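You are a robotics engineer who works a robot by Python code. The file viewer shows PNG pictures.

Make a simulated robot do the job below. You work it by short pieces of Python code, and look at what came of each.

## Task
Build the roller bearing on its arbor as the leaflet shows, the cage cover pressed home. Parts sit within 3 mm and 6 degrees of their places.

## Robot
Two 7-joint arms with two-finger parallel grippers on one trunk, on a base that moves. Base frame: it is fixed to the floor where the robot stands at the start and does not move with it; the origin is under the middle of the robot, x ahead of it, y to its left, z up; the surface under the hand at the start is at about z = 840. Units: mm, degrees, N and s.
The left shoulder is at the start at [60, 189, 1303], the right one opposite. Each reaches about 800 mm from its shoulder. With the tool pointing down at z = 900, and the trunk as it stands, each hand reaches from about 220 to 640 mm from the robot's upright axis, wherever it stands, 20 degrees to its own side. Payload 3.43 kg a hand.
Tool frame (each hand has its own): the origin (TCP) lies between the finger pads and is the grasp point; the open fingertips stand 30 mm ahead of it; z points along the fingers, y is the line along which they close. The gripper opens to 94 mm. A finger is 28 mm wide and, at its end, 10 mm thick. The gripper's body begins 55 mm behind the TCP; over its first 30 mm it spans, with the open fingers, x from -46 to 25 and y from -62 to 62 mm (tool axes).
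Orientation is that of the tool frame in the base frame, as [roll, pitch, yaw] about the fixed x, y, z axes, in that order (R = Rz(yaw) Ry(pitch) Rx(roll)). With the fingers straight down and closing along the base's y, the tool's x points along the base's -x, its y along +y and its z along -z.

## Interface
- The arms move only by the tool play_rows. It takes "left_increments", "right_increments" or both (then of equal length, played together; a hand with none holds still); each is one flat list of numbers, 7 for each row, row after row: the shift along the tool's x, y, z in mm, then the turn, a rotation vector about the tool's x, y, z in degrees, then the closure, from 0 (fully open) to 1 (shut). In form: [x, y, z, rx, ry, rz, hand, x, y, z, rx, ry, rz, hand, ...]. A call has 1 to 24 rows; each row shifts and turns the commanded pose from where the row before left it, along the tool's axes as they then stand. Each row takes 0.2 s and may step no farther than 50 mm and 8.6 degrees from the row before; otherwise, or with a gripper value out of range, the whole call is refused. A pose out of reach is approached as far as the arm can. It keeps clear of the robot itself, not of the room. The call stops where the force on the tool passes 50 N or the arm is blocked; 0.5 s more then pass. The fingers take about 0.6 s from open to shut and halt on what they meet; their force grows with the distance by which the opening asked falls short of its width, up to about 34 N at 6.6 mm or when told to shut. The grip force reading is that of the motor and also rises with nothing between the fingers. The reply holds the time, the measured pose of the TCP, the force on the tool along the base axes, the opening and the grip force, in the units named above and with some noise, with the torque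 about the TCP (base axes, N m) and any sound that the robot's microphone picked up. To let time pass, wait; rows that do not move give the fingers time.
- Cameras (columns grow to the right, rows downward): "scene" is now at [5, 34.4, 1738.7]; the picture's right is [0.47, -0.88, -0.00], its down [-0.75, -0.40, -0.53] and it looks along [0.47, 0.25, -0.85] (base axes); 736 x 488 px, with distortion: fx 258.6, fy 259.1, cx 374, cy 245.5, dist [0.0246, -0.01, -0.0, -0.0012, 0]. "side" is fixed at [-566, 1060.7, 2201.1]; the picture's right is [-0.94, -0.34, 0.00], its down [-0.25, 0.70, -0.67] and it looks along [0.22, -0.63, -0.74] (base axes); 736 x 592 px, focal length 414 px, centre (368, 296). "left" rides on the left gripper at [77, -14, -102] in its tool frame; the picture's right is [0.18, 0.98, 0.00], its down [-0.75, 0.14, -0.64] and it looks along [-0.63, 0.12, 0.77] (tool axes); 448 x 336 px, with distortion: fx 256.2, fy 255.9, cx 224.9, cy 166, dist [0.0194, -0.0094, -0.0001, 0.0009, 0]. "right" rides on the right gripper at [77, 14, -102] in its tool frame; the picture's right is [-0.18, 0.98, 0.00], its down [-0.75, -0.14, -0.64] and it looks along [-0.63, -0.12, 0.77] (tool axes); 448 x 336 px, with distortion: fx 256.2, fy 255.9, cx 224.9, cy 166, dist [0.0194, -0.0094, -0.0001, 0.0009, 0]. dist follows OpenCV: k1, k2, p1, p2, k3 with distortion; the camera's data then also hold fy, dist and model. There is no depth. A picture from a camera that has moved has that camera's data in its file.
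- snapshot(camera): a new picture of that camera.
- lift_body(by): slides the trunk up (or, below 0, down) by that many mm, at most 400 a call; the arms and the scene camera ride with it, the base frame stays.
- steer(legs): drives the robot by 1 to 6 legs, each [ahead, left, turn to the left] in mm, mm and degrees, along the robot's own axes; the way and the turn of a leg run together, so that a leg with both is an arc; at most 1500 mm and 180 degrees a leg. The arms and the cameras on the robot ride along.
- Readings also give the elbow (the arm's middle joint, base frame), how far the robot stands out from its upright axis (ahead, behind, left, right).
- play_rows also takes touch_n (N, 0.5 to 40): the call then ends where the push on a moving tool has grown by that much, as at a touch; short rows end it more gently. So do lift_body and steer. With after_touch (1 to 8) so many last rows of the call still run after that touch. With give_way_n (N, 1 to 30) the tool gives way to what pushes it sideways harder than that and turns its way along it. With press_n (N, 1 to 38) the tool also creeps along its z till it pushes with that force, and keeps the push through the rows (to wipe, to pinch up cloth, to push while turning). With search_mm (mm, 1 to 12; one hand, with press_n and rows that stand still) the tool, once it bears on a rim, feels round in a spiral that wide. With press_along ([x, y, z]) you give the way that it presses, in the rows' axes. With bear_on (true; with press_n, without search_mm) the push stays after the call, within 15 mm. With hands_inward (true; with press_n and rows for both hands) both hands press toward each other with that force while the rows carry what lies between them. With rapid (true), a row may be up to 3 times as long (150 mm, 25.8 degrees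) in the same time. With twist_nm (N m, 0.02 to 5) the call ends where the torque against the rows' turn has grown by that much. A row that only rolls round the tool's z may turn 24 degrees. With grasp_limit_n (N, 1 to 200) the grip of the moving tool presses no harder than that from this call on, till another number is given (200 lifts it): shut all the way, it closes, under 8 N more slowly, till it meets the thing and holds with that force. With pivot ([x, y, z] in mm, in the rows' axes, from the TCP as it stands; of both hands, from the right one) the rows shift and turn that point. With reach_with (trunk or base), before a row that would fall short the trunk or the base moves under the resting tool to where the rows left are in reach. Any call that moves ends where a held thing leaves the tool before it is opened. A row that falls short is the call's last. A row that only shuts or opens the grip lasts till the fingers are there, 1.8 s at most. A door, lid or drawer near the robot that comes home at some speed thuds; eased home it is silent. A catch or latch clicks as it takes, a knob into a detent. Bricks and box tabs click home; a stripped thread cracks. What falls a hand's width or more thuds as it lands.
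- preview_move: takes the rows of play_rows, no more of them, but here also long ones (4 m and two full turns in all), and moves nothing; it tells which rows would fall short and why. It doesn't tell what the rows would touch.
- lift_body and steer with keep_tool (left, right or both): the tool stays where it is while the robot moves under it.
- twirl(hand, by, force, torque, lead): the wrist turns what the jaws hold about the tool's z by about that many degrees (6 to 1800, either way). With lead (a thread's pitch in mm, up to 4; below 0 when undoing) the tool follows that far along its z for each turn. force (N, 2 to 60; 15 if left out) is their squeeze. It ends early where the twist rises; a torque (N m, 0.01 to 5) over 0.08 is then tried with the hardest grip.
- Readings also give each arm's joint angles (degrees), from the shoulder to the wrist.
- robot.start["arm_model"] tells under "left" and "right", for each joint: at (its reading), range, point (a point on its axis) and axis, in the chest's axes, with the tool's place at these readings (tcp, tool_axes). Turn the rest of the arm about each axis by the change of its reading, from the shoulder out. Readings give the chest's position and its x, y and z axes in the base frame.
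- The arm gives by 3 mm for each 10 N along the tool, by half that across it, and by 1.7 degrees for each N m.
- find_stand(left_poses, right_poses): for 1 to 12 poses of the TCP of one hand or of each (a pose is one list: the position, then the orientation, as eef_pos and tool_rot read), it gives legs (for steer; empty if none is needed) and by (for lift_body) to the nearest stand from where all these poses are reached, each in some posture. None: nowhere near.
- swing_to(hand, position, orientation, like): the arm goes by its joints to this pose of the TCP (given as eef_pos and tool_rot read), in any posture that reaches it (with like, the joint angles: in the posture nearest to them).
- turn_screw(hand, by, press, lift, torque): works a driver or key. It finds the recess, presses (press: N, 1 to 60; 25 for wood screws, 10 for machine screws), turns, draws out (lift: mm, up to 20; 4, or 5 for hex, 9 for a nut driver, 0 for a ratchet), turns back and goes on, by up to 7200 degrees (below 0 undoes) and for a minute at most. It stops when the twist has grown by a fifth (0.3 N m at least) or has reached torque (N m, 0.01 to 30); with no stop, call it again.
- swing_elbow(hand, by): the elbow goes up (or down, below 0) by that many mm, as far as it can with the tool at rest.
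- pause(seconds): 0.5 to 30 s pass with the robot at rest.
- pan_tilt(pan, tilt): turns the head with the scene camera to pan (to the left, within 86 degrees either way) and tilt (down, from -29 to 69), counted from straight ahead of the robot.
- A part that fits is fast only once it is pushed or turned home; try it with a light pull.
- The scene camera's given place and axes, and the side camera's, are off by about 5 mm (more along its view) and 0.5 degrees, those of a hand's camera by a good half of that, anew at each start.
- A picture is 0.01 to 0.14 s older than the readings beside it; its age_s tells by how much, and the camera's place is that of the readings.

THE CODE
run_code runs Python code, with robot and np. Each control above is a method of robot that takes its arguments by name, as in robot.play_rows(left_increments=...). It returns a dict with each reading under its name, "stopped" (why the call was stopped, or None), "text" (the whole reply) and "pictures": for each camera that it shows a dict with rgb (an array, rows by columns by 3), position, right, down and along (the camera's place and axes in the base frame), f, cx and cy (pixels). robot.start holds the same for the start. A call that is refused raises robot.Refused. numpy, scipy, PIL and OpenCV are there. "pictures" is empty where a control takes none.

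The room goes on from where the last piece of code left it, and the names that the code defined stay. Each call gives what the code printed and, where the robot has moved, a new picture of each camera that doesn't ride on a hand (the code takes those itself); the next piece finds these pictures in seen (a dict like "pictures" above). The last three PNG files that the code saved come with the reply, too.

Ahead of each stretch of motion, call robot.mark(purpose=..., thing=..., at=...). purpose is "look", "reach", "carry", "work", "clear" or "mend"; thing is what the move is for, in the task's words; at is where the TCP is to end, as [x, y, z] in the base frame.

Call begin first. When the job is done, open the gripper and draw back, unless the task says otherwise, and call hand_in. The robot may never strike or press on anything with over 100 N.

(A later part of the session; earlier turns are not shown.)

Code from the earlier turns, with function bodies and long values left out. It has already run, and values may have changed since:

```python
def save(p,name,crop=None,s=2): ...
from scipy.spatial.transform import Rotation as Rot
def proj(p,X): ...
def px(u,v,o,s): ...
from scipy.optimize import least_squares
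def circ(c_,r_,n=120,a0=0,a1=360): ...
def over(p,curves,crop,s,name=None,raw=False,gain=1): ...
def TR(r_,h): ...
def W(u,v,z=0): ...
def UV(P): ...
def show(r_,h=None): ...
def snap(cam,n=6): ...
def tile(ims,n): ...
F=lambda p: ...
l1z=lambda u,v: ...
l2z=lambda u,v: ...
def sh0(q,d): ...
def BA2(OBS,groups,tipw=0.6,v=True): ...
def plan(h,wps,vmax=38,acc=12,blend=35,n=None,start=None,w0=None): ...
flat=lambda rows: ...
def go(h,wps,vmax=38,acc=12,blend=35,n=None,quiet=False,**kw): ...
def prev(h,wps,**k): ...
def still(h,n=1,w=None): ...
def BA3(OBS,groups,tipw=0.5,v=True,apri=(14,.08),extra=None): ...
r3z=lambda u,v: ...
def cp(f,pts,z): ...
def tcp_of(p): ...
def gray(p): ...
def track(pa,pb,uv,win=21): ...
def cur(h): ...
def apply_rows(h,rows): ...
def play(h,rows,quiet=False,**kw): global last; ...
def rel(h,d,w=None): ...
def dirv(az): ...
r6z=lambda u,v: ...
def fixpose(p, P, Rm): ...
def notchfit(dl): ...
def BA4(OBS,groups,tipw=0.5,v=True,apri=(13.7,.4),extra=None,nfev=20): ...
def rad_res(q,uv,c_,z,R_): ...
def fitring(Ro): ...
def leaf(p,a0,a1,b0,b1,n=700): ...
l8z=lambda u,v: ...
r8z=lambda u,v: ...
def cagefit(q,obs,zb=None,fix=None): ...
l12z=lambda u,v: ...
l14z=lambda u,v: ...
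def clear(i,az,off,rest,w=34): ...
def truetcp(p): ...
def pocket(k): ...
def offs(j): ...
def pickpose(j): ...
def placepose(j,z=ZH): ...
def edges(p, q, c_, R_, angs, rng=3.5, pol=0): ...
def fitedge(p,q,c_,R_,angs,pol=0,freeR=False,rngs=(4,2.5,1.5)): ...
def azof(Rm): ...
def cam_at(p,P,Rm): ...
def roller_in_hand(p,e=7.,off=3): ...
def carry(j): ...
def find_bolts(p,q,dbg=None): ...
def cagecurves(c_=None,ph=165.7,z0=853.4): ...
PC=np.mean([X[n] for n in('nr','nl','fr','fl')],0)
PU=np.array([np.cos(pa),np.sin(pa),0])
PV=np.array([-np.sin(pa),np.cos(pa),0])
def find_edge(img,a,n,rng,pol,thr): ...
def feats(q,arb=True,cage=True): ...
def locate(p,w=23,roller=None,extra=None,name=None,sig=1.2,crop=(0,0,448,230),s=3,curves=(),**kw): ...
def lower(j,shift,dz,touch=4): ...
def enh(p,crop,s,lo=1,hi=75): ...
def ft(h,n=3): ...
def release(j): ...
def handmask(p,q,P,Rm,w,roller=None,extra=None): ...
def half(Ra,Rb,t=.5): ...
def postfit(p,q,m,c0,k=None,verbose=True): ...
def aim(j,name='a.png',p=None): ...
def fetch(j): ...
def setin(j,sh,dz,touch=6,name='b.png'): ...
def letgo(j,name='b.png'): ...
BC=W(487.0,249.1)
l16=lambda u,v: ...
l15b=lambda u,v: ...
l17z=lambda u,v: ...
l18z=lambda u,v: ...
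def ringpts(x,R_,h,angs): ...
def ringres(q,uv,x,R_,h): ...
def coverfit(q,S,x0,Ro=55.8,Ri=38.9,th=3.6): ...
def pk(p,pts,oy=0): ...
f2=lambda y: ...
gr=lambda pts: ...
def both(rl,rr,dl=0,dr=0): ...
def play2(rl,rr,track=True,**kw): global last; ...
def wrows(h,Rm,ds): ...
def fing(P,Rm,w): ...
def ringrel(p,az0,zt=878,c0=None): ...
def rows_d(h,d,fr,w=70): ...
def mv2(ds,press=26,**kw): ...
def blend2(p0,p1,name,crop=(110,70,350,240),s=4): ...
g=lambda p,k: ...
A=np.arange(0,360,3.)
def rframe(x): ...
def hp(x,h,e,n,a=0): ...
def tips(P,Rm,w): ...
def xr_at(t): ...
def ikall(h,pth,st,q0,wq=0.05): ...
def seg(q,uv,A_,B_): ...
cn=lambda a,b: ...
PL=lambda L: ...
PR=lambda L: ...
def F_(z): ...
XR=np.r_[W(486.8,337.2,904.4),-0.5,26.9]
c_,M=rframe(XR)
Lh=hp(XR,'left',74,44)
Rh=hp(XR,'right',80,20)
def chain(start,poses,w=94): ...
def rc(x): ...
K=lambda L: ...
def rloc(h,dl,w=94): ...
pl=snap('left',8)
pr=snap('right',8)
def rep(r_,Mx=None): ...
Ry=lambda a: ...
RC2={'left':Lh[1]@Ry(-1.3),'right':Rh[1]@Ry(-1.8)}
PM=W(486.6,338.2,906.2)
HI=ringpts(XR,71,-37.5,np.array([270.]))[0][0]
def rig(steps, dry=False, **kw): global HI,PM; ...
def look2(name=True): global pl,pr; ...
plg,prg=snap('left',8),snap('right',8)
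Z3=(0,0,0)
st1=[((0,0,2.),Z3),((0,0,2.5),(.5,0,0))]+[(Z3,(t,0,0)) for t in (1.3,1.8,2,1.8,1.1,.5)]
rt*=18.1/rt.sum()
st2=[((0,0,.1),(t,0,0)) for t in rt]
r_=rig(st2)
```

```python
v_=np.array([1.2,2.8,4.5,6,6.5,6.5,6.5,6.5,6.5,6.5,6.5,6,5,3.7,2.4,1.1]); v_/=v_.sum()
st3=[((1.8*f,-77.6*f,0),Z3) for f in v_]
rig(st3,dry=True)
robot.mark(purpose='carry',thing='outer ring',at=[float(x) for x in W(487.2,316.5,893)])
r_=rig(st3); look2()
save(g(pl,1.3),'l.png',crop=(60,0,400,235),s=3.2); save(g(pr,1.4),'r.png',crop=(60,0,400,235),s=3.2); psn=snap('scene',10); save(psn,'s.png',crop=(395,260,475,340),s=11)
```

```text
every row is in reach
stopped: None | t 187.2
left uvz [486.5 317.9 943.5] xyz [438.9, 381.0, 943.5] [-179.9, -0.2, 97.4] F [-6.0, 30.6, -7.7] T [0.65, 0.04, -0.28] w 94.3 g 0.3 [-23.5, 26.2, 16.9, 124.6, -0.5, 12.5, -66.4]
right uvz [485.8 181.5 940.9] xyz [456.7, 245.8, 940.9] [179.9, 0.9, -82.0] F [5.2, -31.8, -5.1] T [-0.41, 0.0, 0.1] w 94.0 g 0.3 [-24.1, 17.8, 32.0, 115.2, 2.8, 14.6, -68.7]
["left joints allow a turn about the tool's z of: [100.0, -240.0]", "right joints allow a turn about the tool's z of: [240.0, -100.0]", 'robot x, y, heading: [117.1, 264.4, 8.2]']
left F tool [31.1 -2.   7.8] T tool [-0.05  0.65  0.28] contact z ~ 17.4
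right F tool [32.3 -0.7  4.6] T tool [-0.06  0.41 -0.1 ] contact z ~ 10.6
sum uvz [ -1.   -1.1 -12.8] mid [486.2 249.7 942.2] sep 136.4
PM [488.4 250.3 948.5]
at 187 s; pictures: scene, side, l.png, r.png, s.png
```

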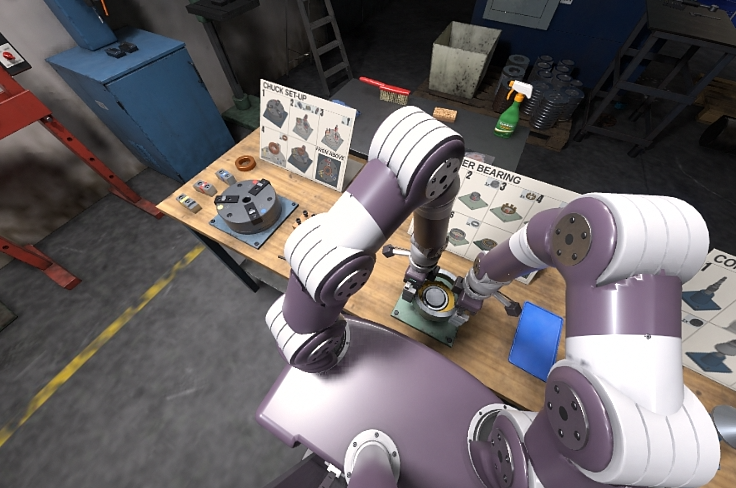

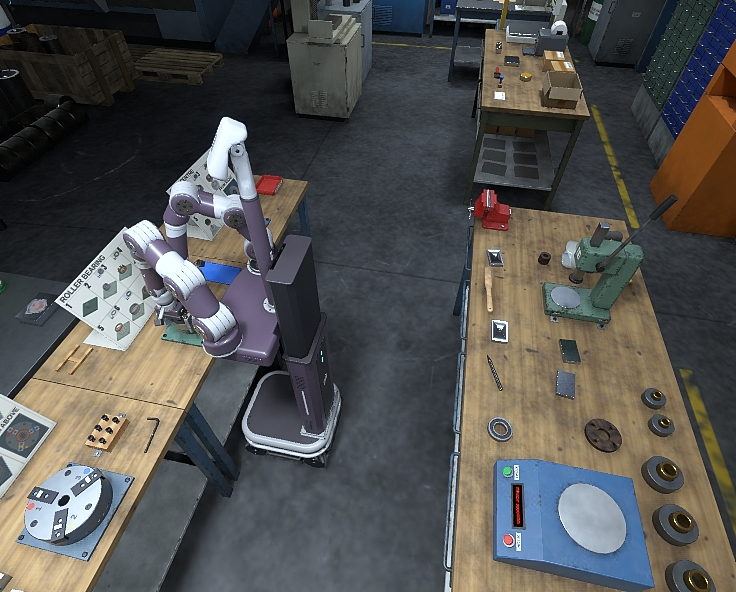

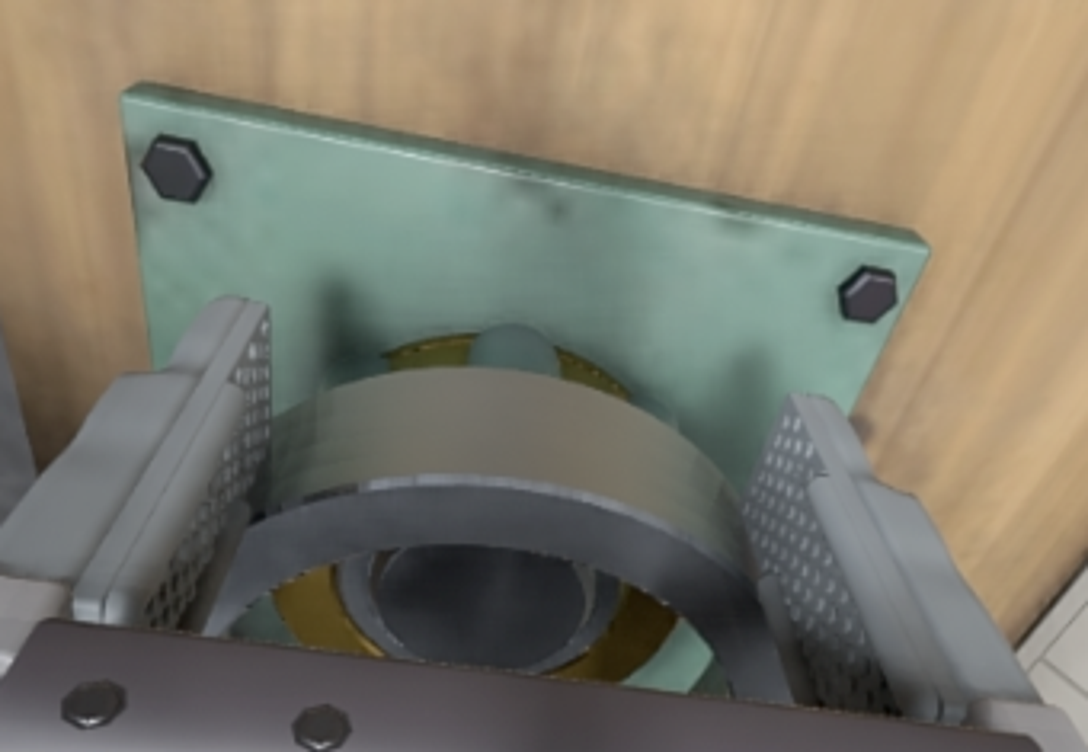

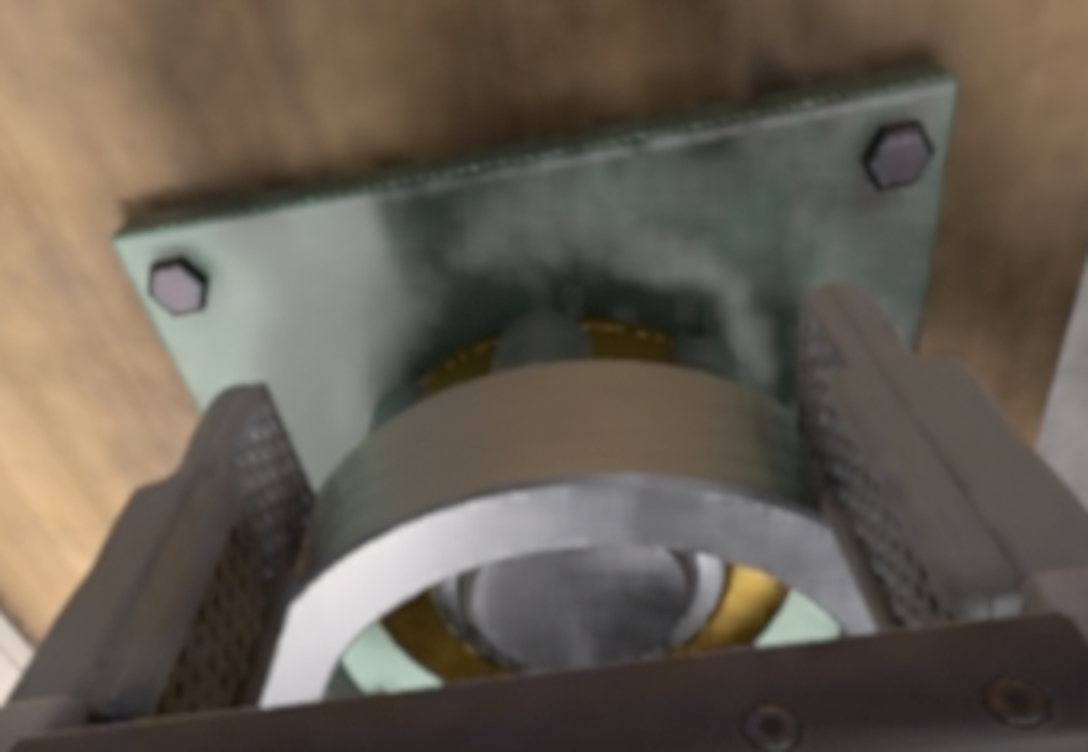

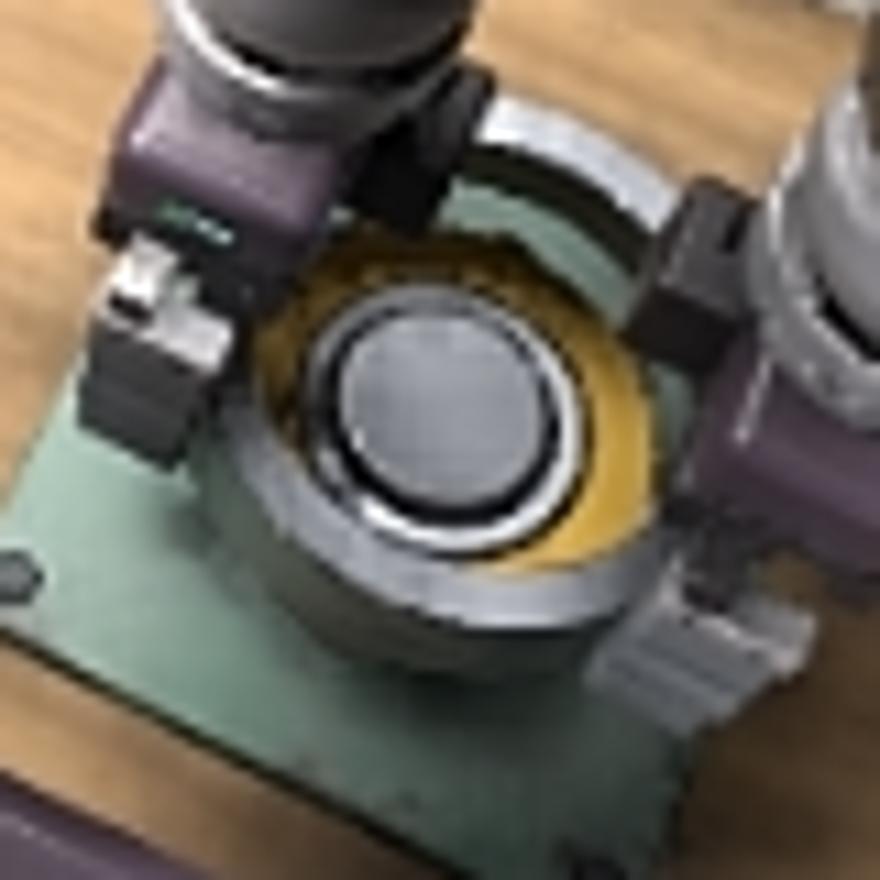

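```python
K=lambda L:np.array([px(u,v,(60,0),3.2) for u,v in L])
DL=dict(bolt=K([(176,167),(867,296)]),bw=[(-1,1),(1,1)],e=[(K([(122,100),(135,230),(150,365)]),cn(-1,-1),cn(-1,1)),(K([(930,250),(890,335),(852,412)]),cn(1,-1),cn(1,1))],
 cage=K([(385,355),(430,338),(470,333),(565,348),(600,365),(628,395)]),co=K([(272,595),(285,622),(305,645),(678,625),(655,655),(625,682)]),ci=K([(333,570),(345,612),(380,652),(620,585),(603,638),(560,675)]),
 b=K([(275,418),(330,392),(400,372),(470,366),(550,376),(630,402),(700,450),(740,495)]),o=K([(265,515),(330,490),(400,477),(470,475),(560,486),(640,512),(710,550)]),i=K([(222,632),(270,595),(340,562),(410,547),(480,546),(560,558),(630,587),(690,625),(725,675)]))
DR=dict(bolt=K([(178,288),(898,157)]),bw=[(1,-1),(-1,-1)],e=[(K([(115,240),(155,330),(198,410)]),cn(1,-1),cn(1,1)),(K([(957,85),(937,230),(917,355)]),cn(-1,-1),cn(-1,1))],
 cage=K([(420,385),(460,352),(500,335),(590,320),(630,322),(670,335)]),co=K([(385,625),(410,655),(440,682),(785,598),(775,622),(757,645)]),ci=K([(438,600),(455,638),(485,672),(727,570),(718,610),(685,652)]),
 b=K([(315,500),(370,440),(450,390),(530,365),(610,358),(700,370),(790,405)]),o=K([(290,600),(340,555),(420,512),(520,482),(620,473),(720,483),(820,520)]),i=K([(325,695),(345,648),(400,605),(480,565),(560,550),(640,545),(720,557),(800,590),(840,630)]))
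def jointfit(pl,pr,DL,DR,x0):
    T={'l':tcp_of(pl),'r':tcp_of(pr)}
    def cams(z): return [cam_at(p,T[k][0]+z[5+6*j:8+6*j],Rot.from_rotvec(np.radians(z[8+6*j:11+6*j])).as_matrix()@T[k][1]) for j,(k,p) in enumerate((('l',pl),('r',pr)))]
    def F_(z):
        x=z[:5]; ro,ri,hh=z[17:20]; xc=np.r_[z[20:23],0,0]; xg=np.r_[z[20:22],853.9,0,0]; r=[]
        for q,D in zip(cams(z),(DL,DR)):
            r+=[ringres(q,D['o'],x,ro,-.8),ringres(q,D['i'],x,ri,0),ringres(q,D['b'],x,ro,-hh)]
            for k,xx,R_ in (('cage',xg,55.4),('co',xc,55.8),('ci',xc,38.9)):
                if len(D.get(k,[])): r.append(ringres(q,D[k],xx,R_,0))
            r+=[seg(q,*e) for e in D['e']]+[(proj(q,np.array([np.r_[(PC+81.7*(a_*PU+b_*PV))[:2],857] for a_,b_ in D['bw']]))-D['bolt']).ravel()]
        r+=[z[5:8]/3,z[8:11]/.4,z[11:14]/3,z[14:17]/.4,(z[17:20]-[71,57.5,37])/2,(z[20:23]-np.r_[BC[:2],889.5])/2]
        return np.concatenate(r)
    o=least_squares(F_,np.r_[x0,np.zeros(12),71,57.5,37,BC[:2],889.5],loss='soft_l1',f_scale=.6); z=o.x
    bot=z[:3]-z[19]*ringpts(z[:5],1,0,np.array([0.]))[1]
    print('ring top',UV(z[:3]),'lean',z[3:5].round(1),'bottom',UV(bot),'cage',UV(z[20:23]),'dims',z[17:20].round(1),'rms',np.sqrt(np.mean(o.fun**2)).round(2)); print('cam offs',UV(z[5:8]),z[8:11].round(2),UV(z[11:14]),z[14:17].round(2))
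    return z,cams(z)
z,(ql,qr)=jointfit(pl,pr,DL,DR,np.r_[W(487,249,940),0,0])
cv_=[ringpts(z[:5],z[17],-.8,A)[0],ringpts(z[:5],z[18],0,A)[0],ringpts(z[:5],z[17],-z[19],A)[0],np.vstack([circ(z[20:23],55.8,90),circ(z[20:23],38.9,70)]),circ(np.r_[z[20:22],853.9],55.4,90)]
over(ql,cv_,(120,80,320,225),5.2,name='l.png',raw=True,gain=1.3); over(qr,cv_,(130,80,340,225),5.2,name='r.png',raw=True,gain=1.4)
```

```text
ring top [486.6 249.  940.1] lean [ 0.1 -0.4] bottom [486.5 249.2 902.3] cage [487.1 248.6 890.1] dims [71.2 57.  37.8] rms 0.77
cam offs [ 0.1  1.4 -0.2] [ 0.32 -0.09 -0.1 ] [ 2.2 -0.3 -0.6] [-0.03  0.16 -0.19]
at 187 s; pictures: l.png, r.png
```

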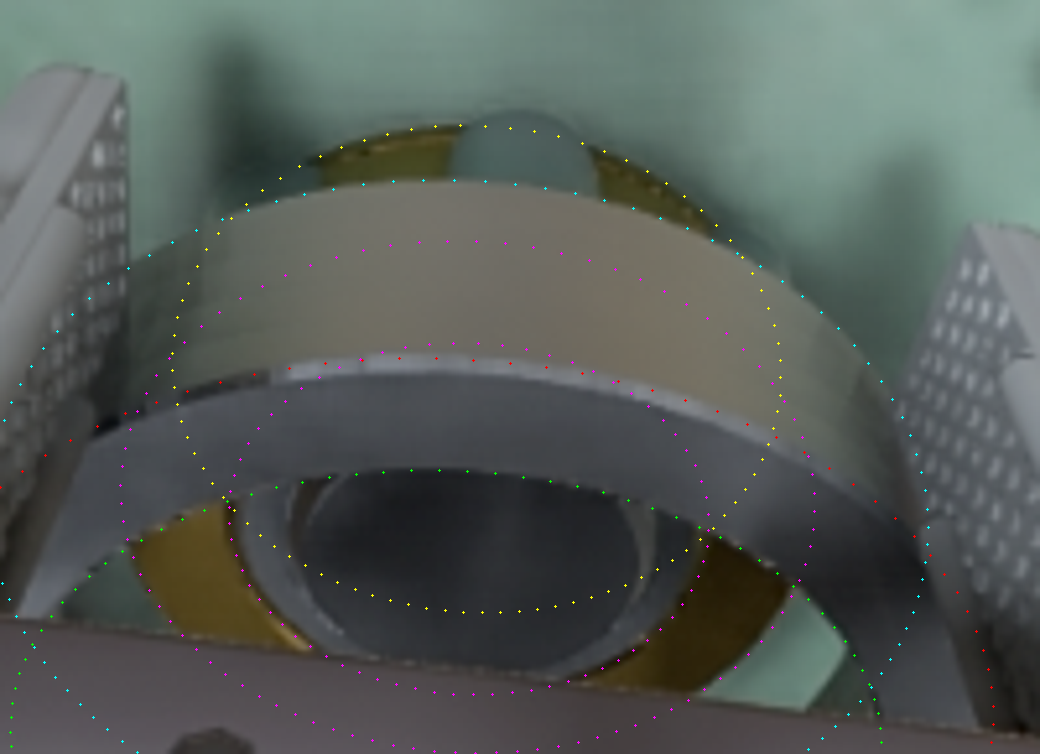

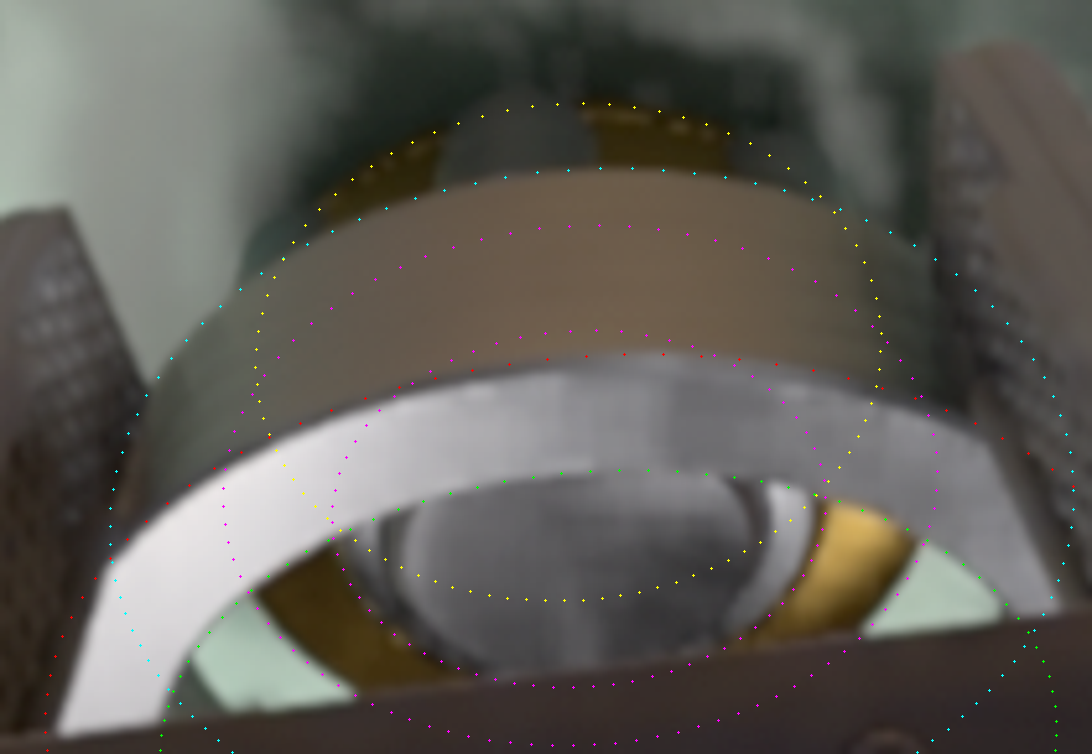

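```python
f_=np.array([.15,.3,.3,.18,.07])
r_=rig([((0.7*f,-0.4*f,-13*f),(0.3*-f,0,0)) for f in f_])
pl=snap('left',10); pr=snap('right',10)
save(g(pl,1.3),'l.png',crop=(60,0,400,235),s=3.2); save(g(pr,1.4),'r.png',crop=(60,0,400,235),s=3.2)
```

```text
stopped: None | t 188.6
left uvz [487.4 317.7 929.5] xyz [439.8, 380.9, 929.5] [-179.8, -0.2, 97.5] F [-4.5, 30.9, -8.6] T [0.65, 0.06, -0.28] w 94.3 g 0.4 [-23.5, 28.4, 17.9, 123.6, -0.6, 10.3, -66.2]
right uvz [485.9 181.1 926.4] xyz [456.8, 245.4, 926.4] [179.9, 0.9, -81.9] F [5.1, -32.0, -3.9] T [-0.28, 0.01, 0.16] w 94.0 g 0.4 [-24.0, 19.9, 33.1, 114.1, 3.4, 12.6, -69.5]
["left joints allow a turn about the tool's z of: [100.0, -250.0]", "right joints allow a turn about the tool's z of: [240.0, -100.0]", 'robot x, y, heading: [117.1, 264.4, 8.2]']
left F tool [31.2 -0.4  8.7] T tool [-0.03  0.65  0.28] contact z ~ 17.0
right F tool [32.5 -0.5  3.4] T tool [-0.05  0.28 -0.16] contact z ~ 7.0
sum uvz [  0.4  -1.2 -12.5] mid [486.7 249.4 928. ] sep 136.6
PM [489.1 250.1 935.1]
at 189 s; pictures: scene, side, l.png, r.png
```

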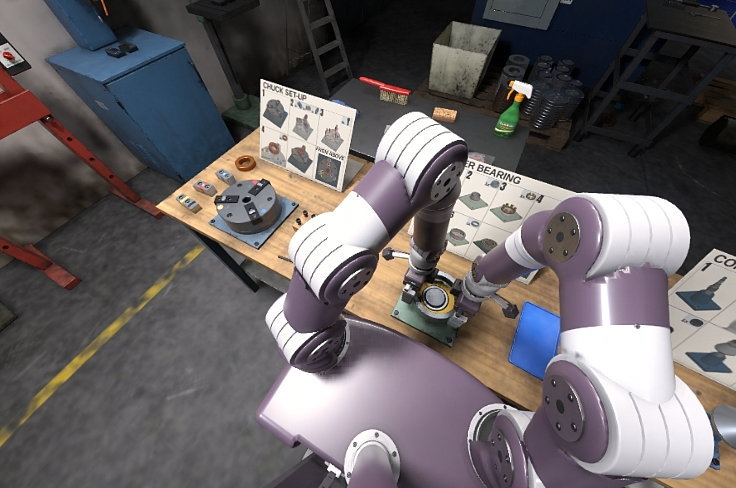

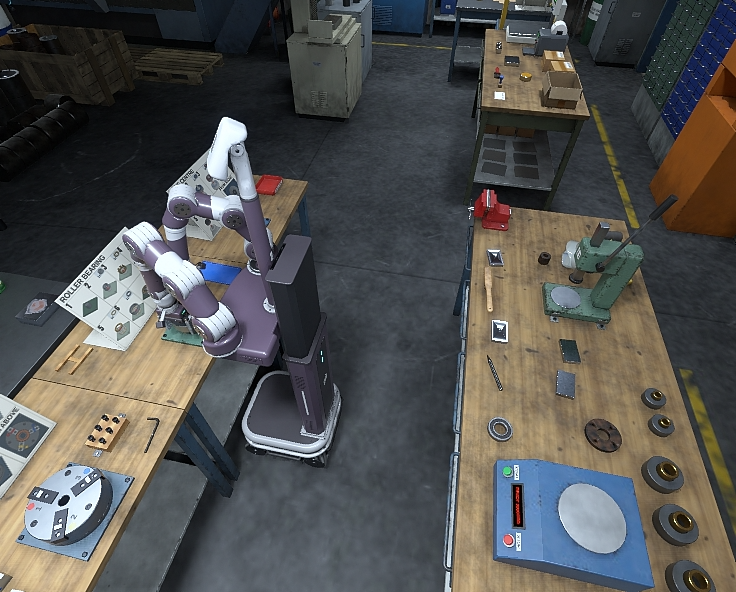

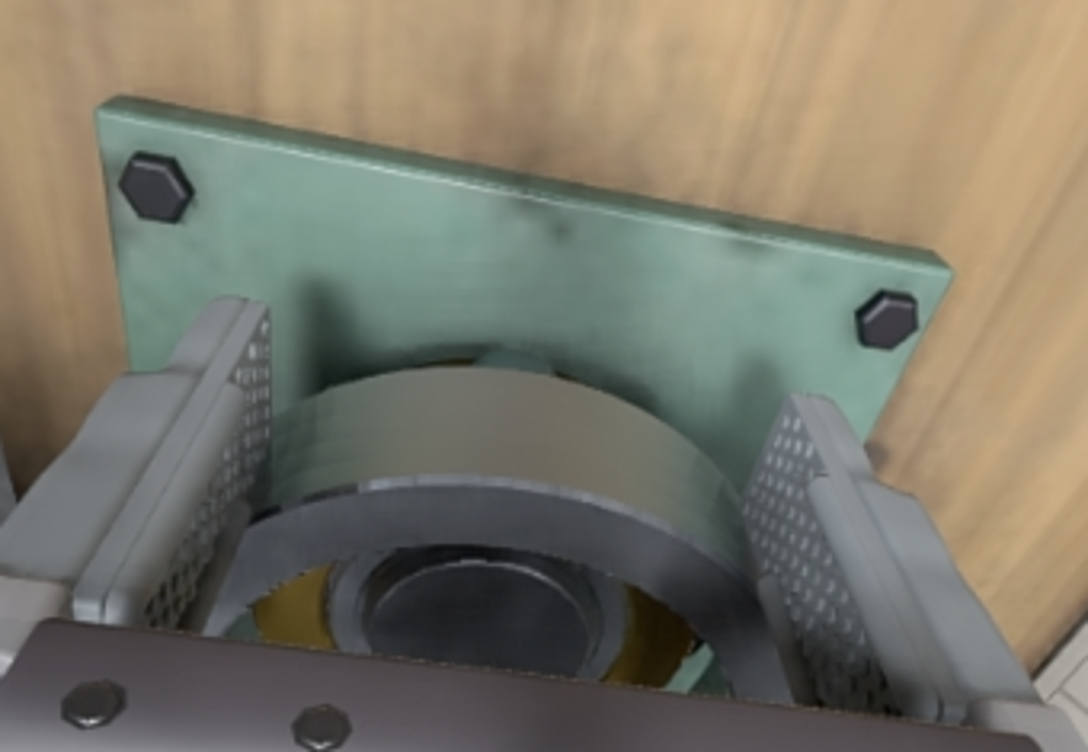

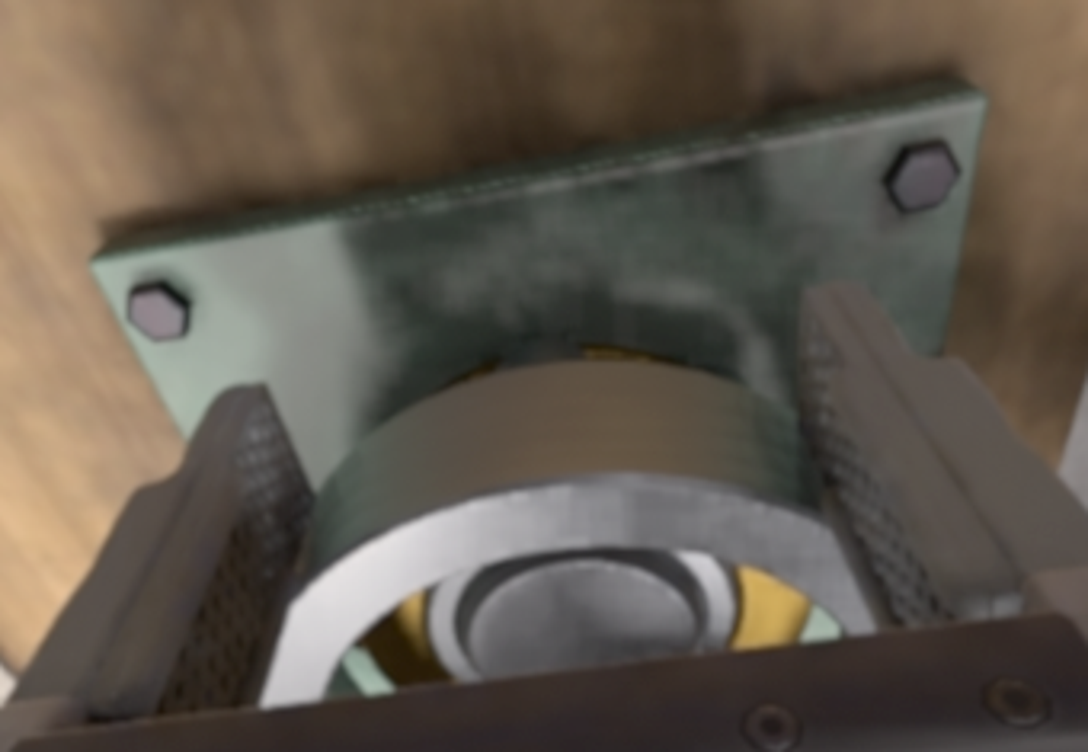

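```python
DL2=dict(DL,bolt=K([(156,186),(887,320)]),e=[(K([(96,112),(113,240),(130,368)]),cn(-1,-1),cn(-1,1)),(K([(952,275),(908,360),(866,440)]),cn(1,-1),cn(1,1))],cage=K([(420,363),(470,358)]),co=K([(252,610),(262,638),(695,645),(668,685)]),ci=K([(330,575),(326,615),(333,645),(628,590),(626,635),(605,680)]))
DR2=dict(DR,bolt=K([(158,313),(923,177)]),e=[(K([(91,266),(138,358),(185,442)]),cn(1,-1),cn(1,1)),(K([(988,100),(965,230),(942,352)]),cn(-1,-1),cn(-1,1))],cage=K([(450,380),(495,362),(590,345),(650,350)]),co=K([(362,648),(378,672),(398,690),(810,605),(802,640)]),ci=K([(426,595),(426,635),(445,675),(735,568),(741,605),(730,645)]))
z,(ql,qr)=jointfit(pl,pr,DL2,DR2,np.r_[W(487,249,927),0,0])
```

```text
ring top [486.6 248.9 926.5] lean [ 0.1 -0.5] bottom [486.5 249.3 888.9] cage [487.1 248.5 890.4] dims [71.2 57.  37.6] rms 0.53
cam offs [0.4 0.2 0.6] [ 0.2  -0.16 -0.05] [ 1.4 -1.1 -1.3] [ 0.05  0.14 -0.04]
at 189 s; pictures: none, as the robot has not moved
```

```python
f_=np.array([.2,.25,.22,.2,.13]); l_=np.array([.6,.4,0,0,0])
r_=rig([((0.6*l,-0.5*l,-9*f),Z3) for f,l in zip(f_,l_)])
```

```text
stopped: None | t 190.1
left uvz [486.9 315.8 920.8] xyz [439.5, 379.0, 920.8] [-179.7, 0.2, 97.3] F [-5.5, 32.1, -6.9] T [0.55, 0.05, -0.33] w 94.3 g 0.2 [-23.6, 29.8, 18.5, 122.8, 0.8, 9.0, -67.7]
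right uvz [487.7 178.6 918.6] xyz [459.0, 243.1, 918.6] [179.8, 0.6, -82.2] F [6.2, -31.8, -4.9] T [-0.39, -0.03, 0.13] w 94.0 g 0.5 [-23.8, 21.2, 33.7, 113.5, 2.8, 11.4, -69.0]
["left joints allow a turn about the tool's z of: [100.0, -250.0]", "right joints allow a turn about the tool's z of: [250.0, -100.0]", 'robot x, y, heading: [117.1, 264.4, 8.2]']
left F tool [32.6 -1.3  6.8] T tool [-0.02  0.55  0.33] contact z ~ 14.1
right F tool [32.4 -1.8  4.6] T tool [-0.02  0.39 -0.13] contact z ~ 10.1
sum uvz [  0.7   0.2 -11.8] mid [487.3 247.2 919.7] sep 137.3
PM [489.7 249.6 926.1]
at 190 s; pictures: scene, side
```

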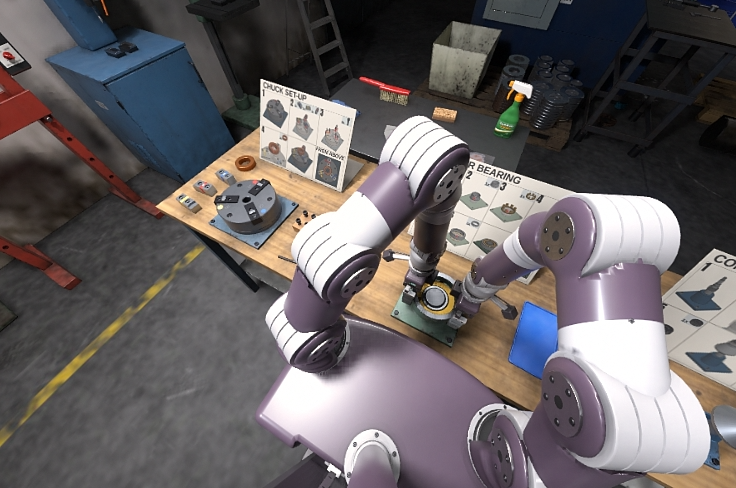

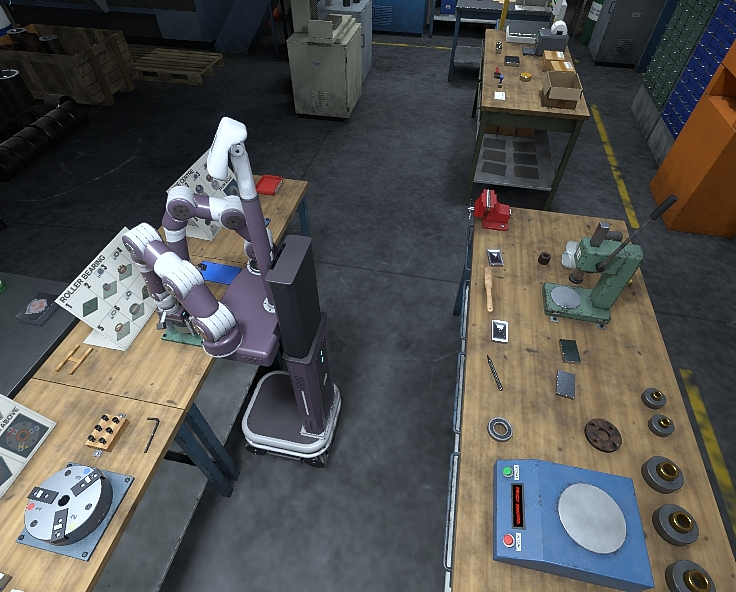

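```python
r_=rig([((0,0,-d),Z3) for d in (2,4,5,4.5,3.5,2.5,1.5)])
fz=r_['left_wrist_force'][2]+r_['right_wrist_force'][2]
if fz<-6 and not r_['stopped']:
    r_=rig([((0,0,-d),Z3) for d in (1.5,2,1.5,1,.5)]+[(Z3,Z3)]*2)
pl=snap('left',10); pr=snap('right',10)
save(g(pl,1.3),'l.png',crop=(60,0,400,235),s=3.2); save(g(pr,1.4),'r.png',crop=(60,0,400,235),s=3.2); psn=snap('scene',10); save(psn,'s.png',crop=(395,260,475,340),s=11)
```

```text
stopped: None | t 191.8
left uvz [486.5 317.2 897.8] xyz [438.9, 380.3, 897.8] [-179.8, 0.2, 97.6] F [-3.7, 29.6, -5.8] T [0.63, 0.1, -0.11] w 94.3 g 0.5 [-23.5, 33.9, 19.9, 121.2, 3.4, 4.9, -70.1]
right uvz [487.2 179.1 894.5] xyz [458.4, 243.6, 894.5] [179.9, 0.6, -81.9] F [4.1, -28.0, -6.2] T [-0.67, -0.13, 0.23] w 94.0 g 0.4 [-23.9, 25.1, 35.3, 111.5, 3.7, 7.8, -70.0]
["left joints allow a turn about the tool's z of: [100.0, -260.0]", "right joints allow a turn about the tool's z of: [280.0, -100.0]", 'robot x, y, heading: [117.1, 264.4, 8.2]']
left F tool [29.8  0.3  5.7] T tool [0.02 0.64 0.11] contact z ~ 18.7
right F tool [28.4 -0.1  5.9] T tool [ 0.03  0.68 -0.23] contact z ~ 21.1
sum uvz [  0.6   1.5 -12. ] mid [486.8 248.2 896.2] sep 138.1
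PM [489.7 249.6 903.1]
stopped: None | t 193.3
left uvz [485.3 316.7 894.2] xyz [437.8, 379.6, 894.2] [179.8, 0.4, 97.8] F [-0.52, 36.51, 6.76] T [0.75, -0.08, -0.11] w 94.3 g 0.1 [-23.5, 34.7, 19.5, 121.4, 3.6, 4.0, -70.1]
right uvz [487.  180.2 893.2] xyz [458.0, 244.6, 893.2] [-179.8, 0.6, -81.6] F [4.99, -33.47, 6.12] T [-0.56, -0.24, 0.29] w 94.0 g 0.7 [-23.9, 25.7, 35.3, 111.3, 3.9, 7.2, -70.4]
["left joints allow a turn about the tool's z of: [100.0, -280.0]", "right joints allow a turn about the tool's z of: [310.0, -100.0]", 'robot x, y, heading: [117.1, 264.4, 8.2]']
left F tool [36.2  4.5 -7. ] T tool [-0.18  0.73  0.11] contact z ~ 22.9
right F tool [33.8 -0.1 -6.5] T tool [ 0.15  0.59 -0.29] contact z ~ 20.1
sum uvz [ 4.8  2.4 12.9] mid [486.1 248.4 893.7] sep 136.5
PM [489.7 249.6 896.6]
at 193 s; pictures: scene, side, l.png, r.png, s.png
```

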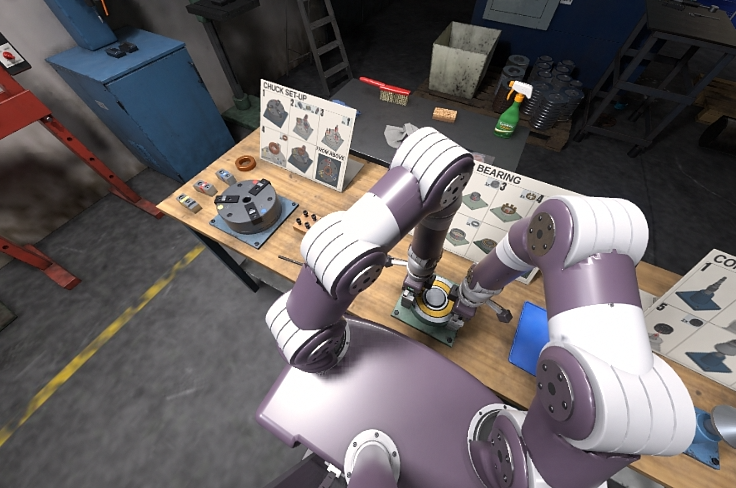

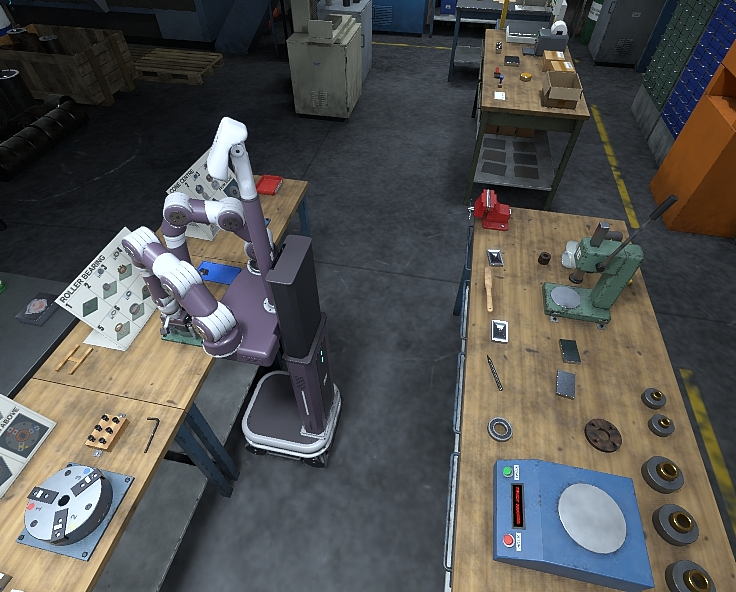

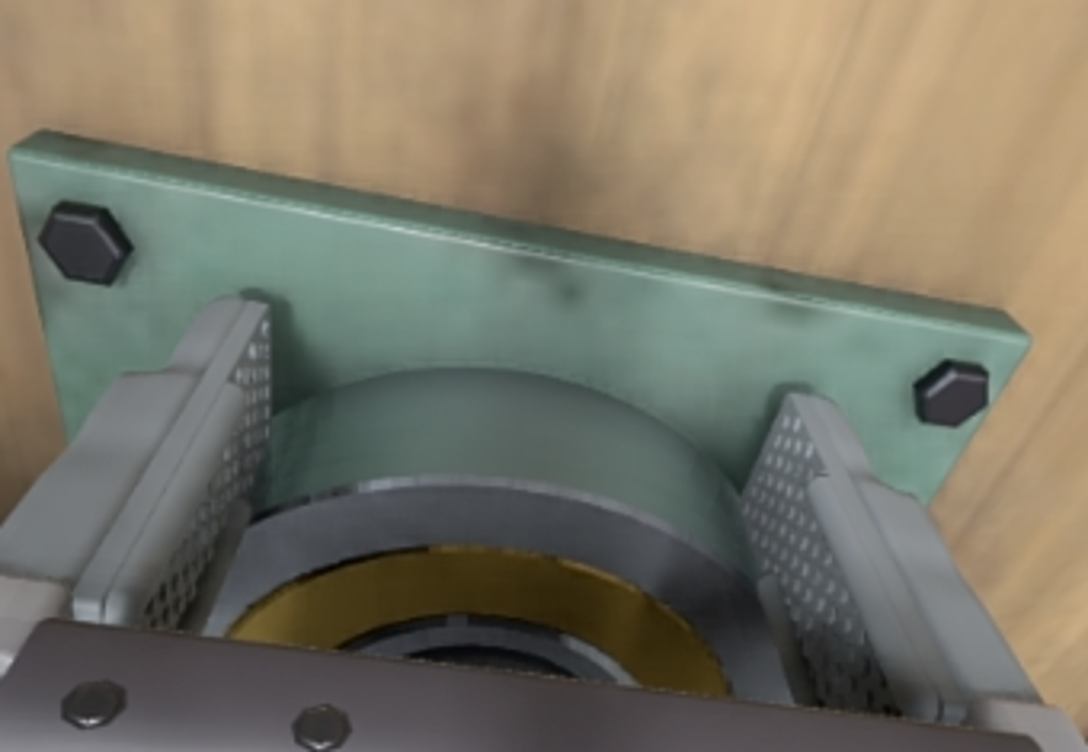

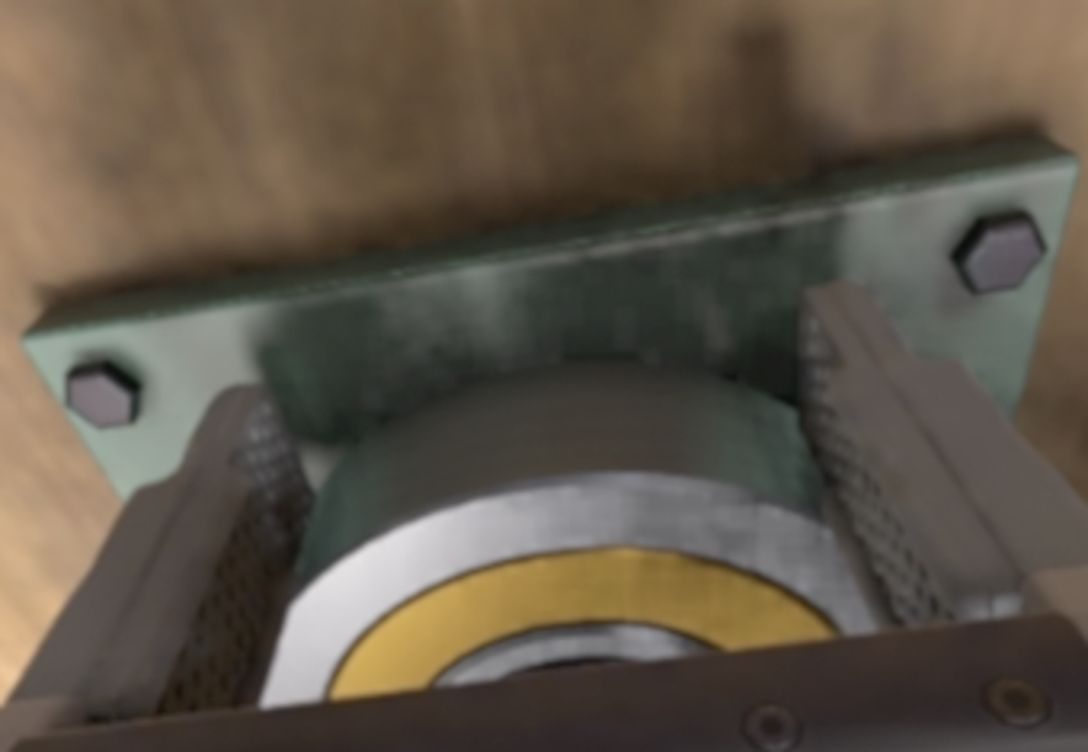

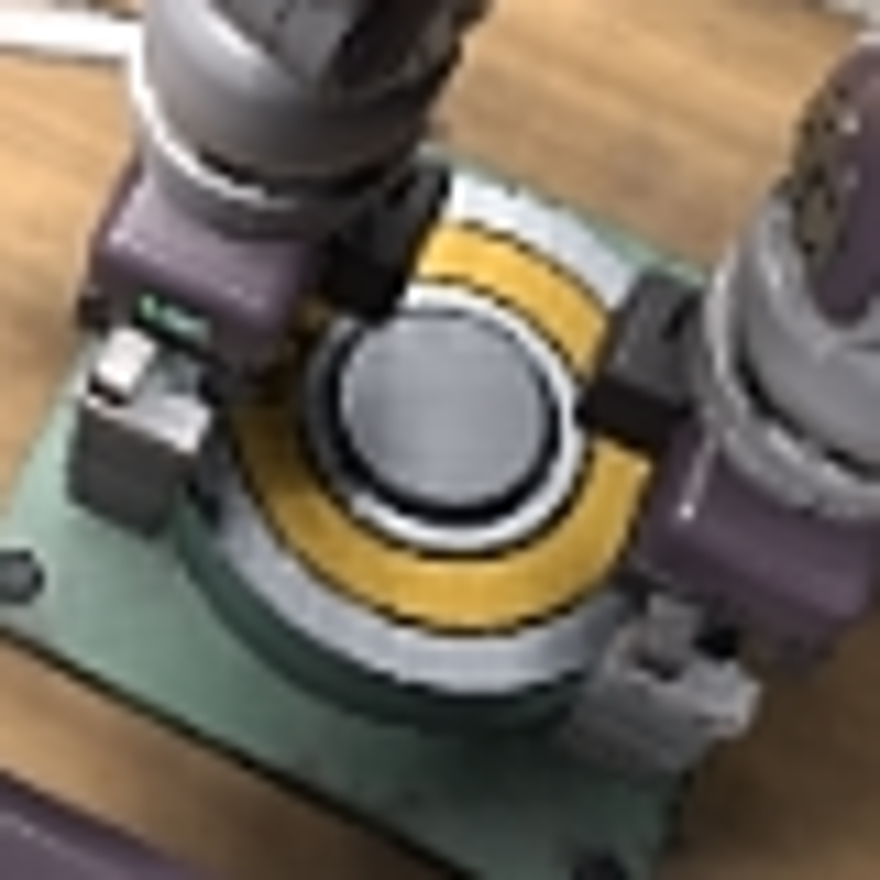

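```python
stp=[(2,1.6),(3,.5),(5,.5),(8,6),(10,18),(10,28),(8,28),(5,18),(2,7)]
a=[list(RC2['left'].T@W(0,o_,u_))+[0,0,0,0] for o_,u_ in stp]; b=[list(RC2['right'].T@W(0,-o_,u_))+[0,0,0,0] for o_,u_ in stp]
t=robot.preview_move(left_increments=flat(a),right_increments=flat(b))['text']; print(t); assert 'every row' in t
robot.mark(purpose='clear',thing='outer ring',at=[float(x) for x in W(487,364,999)])
r_=play2(a,b,track=False); print([l for l in r_['text'].split('\n') if 'heard' in l])
pl=snap('left',10); pr=snap('right',10); psn=snap('scene',10)
save(g(pl,1.3),'l.png',crop=(110,70,350,235),s=4.5); save(g(pr,1.3),'r.png',crop=(110,70,350,235),s=4.5); save(psn,'s.png',crop=(385,250,485,350),s=9)
```

```text
every row is in reach
stopped: None | t 196.2
left uvz [ 489.6  363.1 1001.7] xyz [435.8, 426.2, 1001.7] [179.6, 1.4, 97.9] F [-0.3, -0.4, 0.6] T [0.0, 0.03, 0.0] w 94.2 g 0.1 [-14.1, 15.1, 15.9, 128.3, 3.3, 19.9, -79.0]
right uvz [ 489.2  135.8 1001.5] xyz [466.2, 200.9, 1001.5] [-179.6, 1.6, -82.1] F [-0.4, -1.0, -0.2] T [-0.01, -0.02, 0.01] w 93.7 g 0.0 [-14.7, 6.0, 31.2, 119.0, 3.7, 22.9, -78.6]
["left joints allow a turn about the tool's z of: [90.0, -250.0]", "right joints allow a turn about the tool's z of: [250.0, -90.0]", 'robot x, y, heading: [117.1, 264.4, 8.2]']
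[]
at 196 s; pictures: scene, side, l.png, r.png, s.png
```

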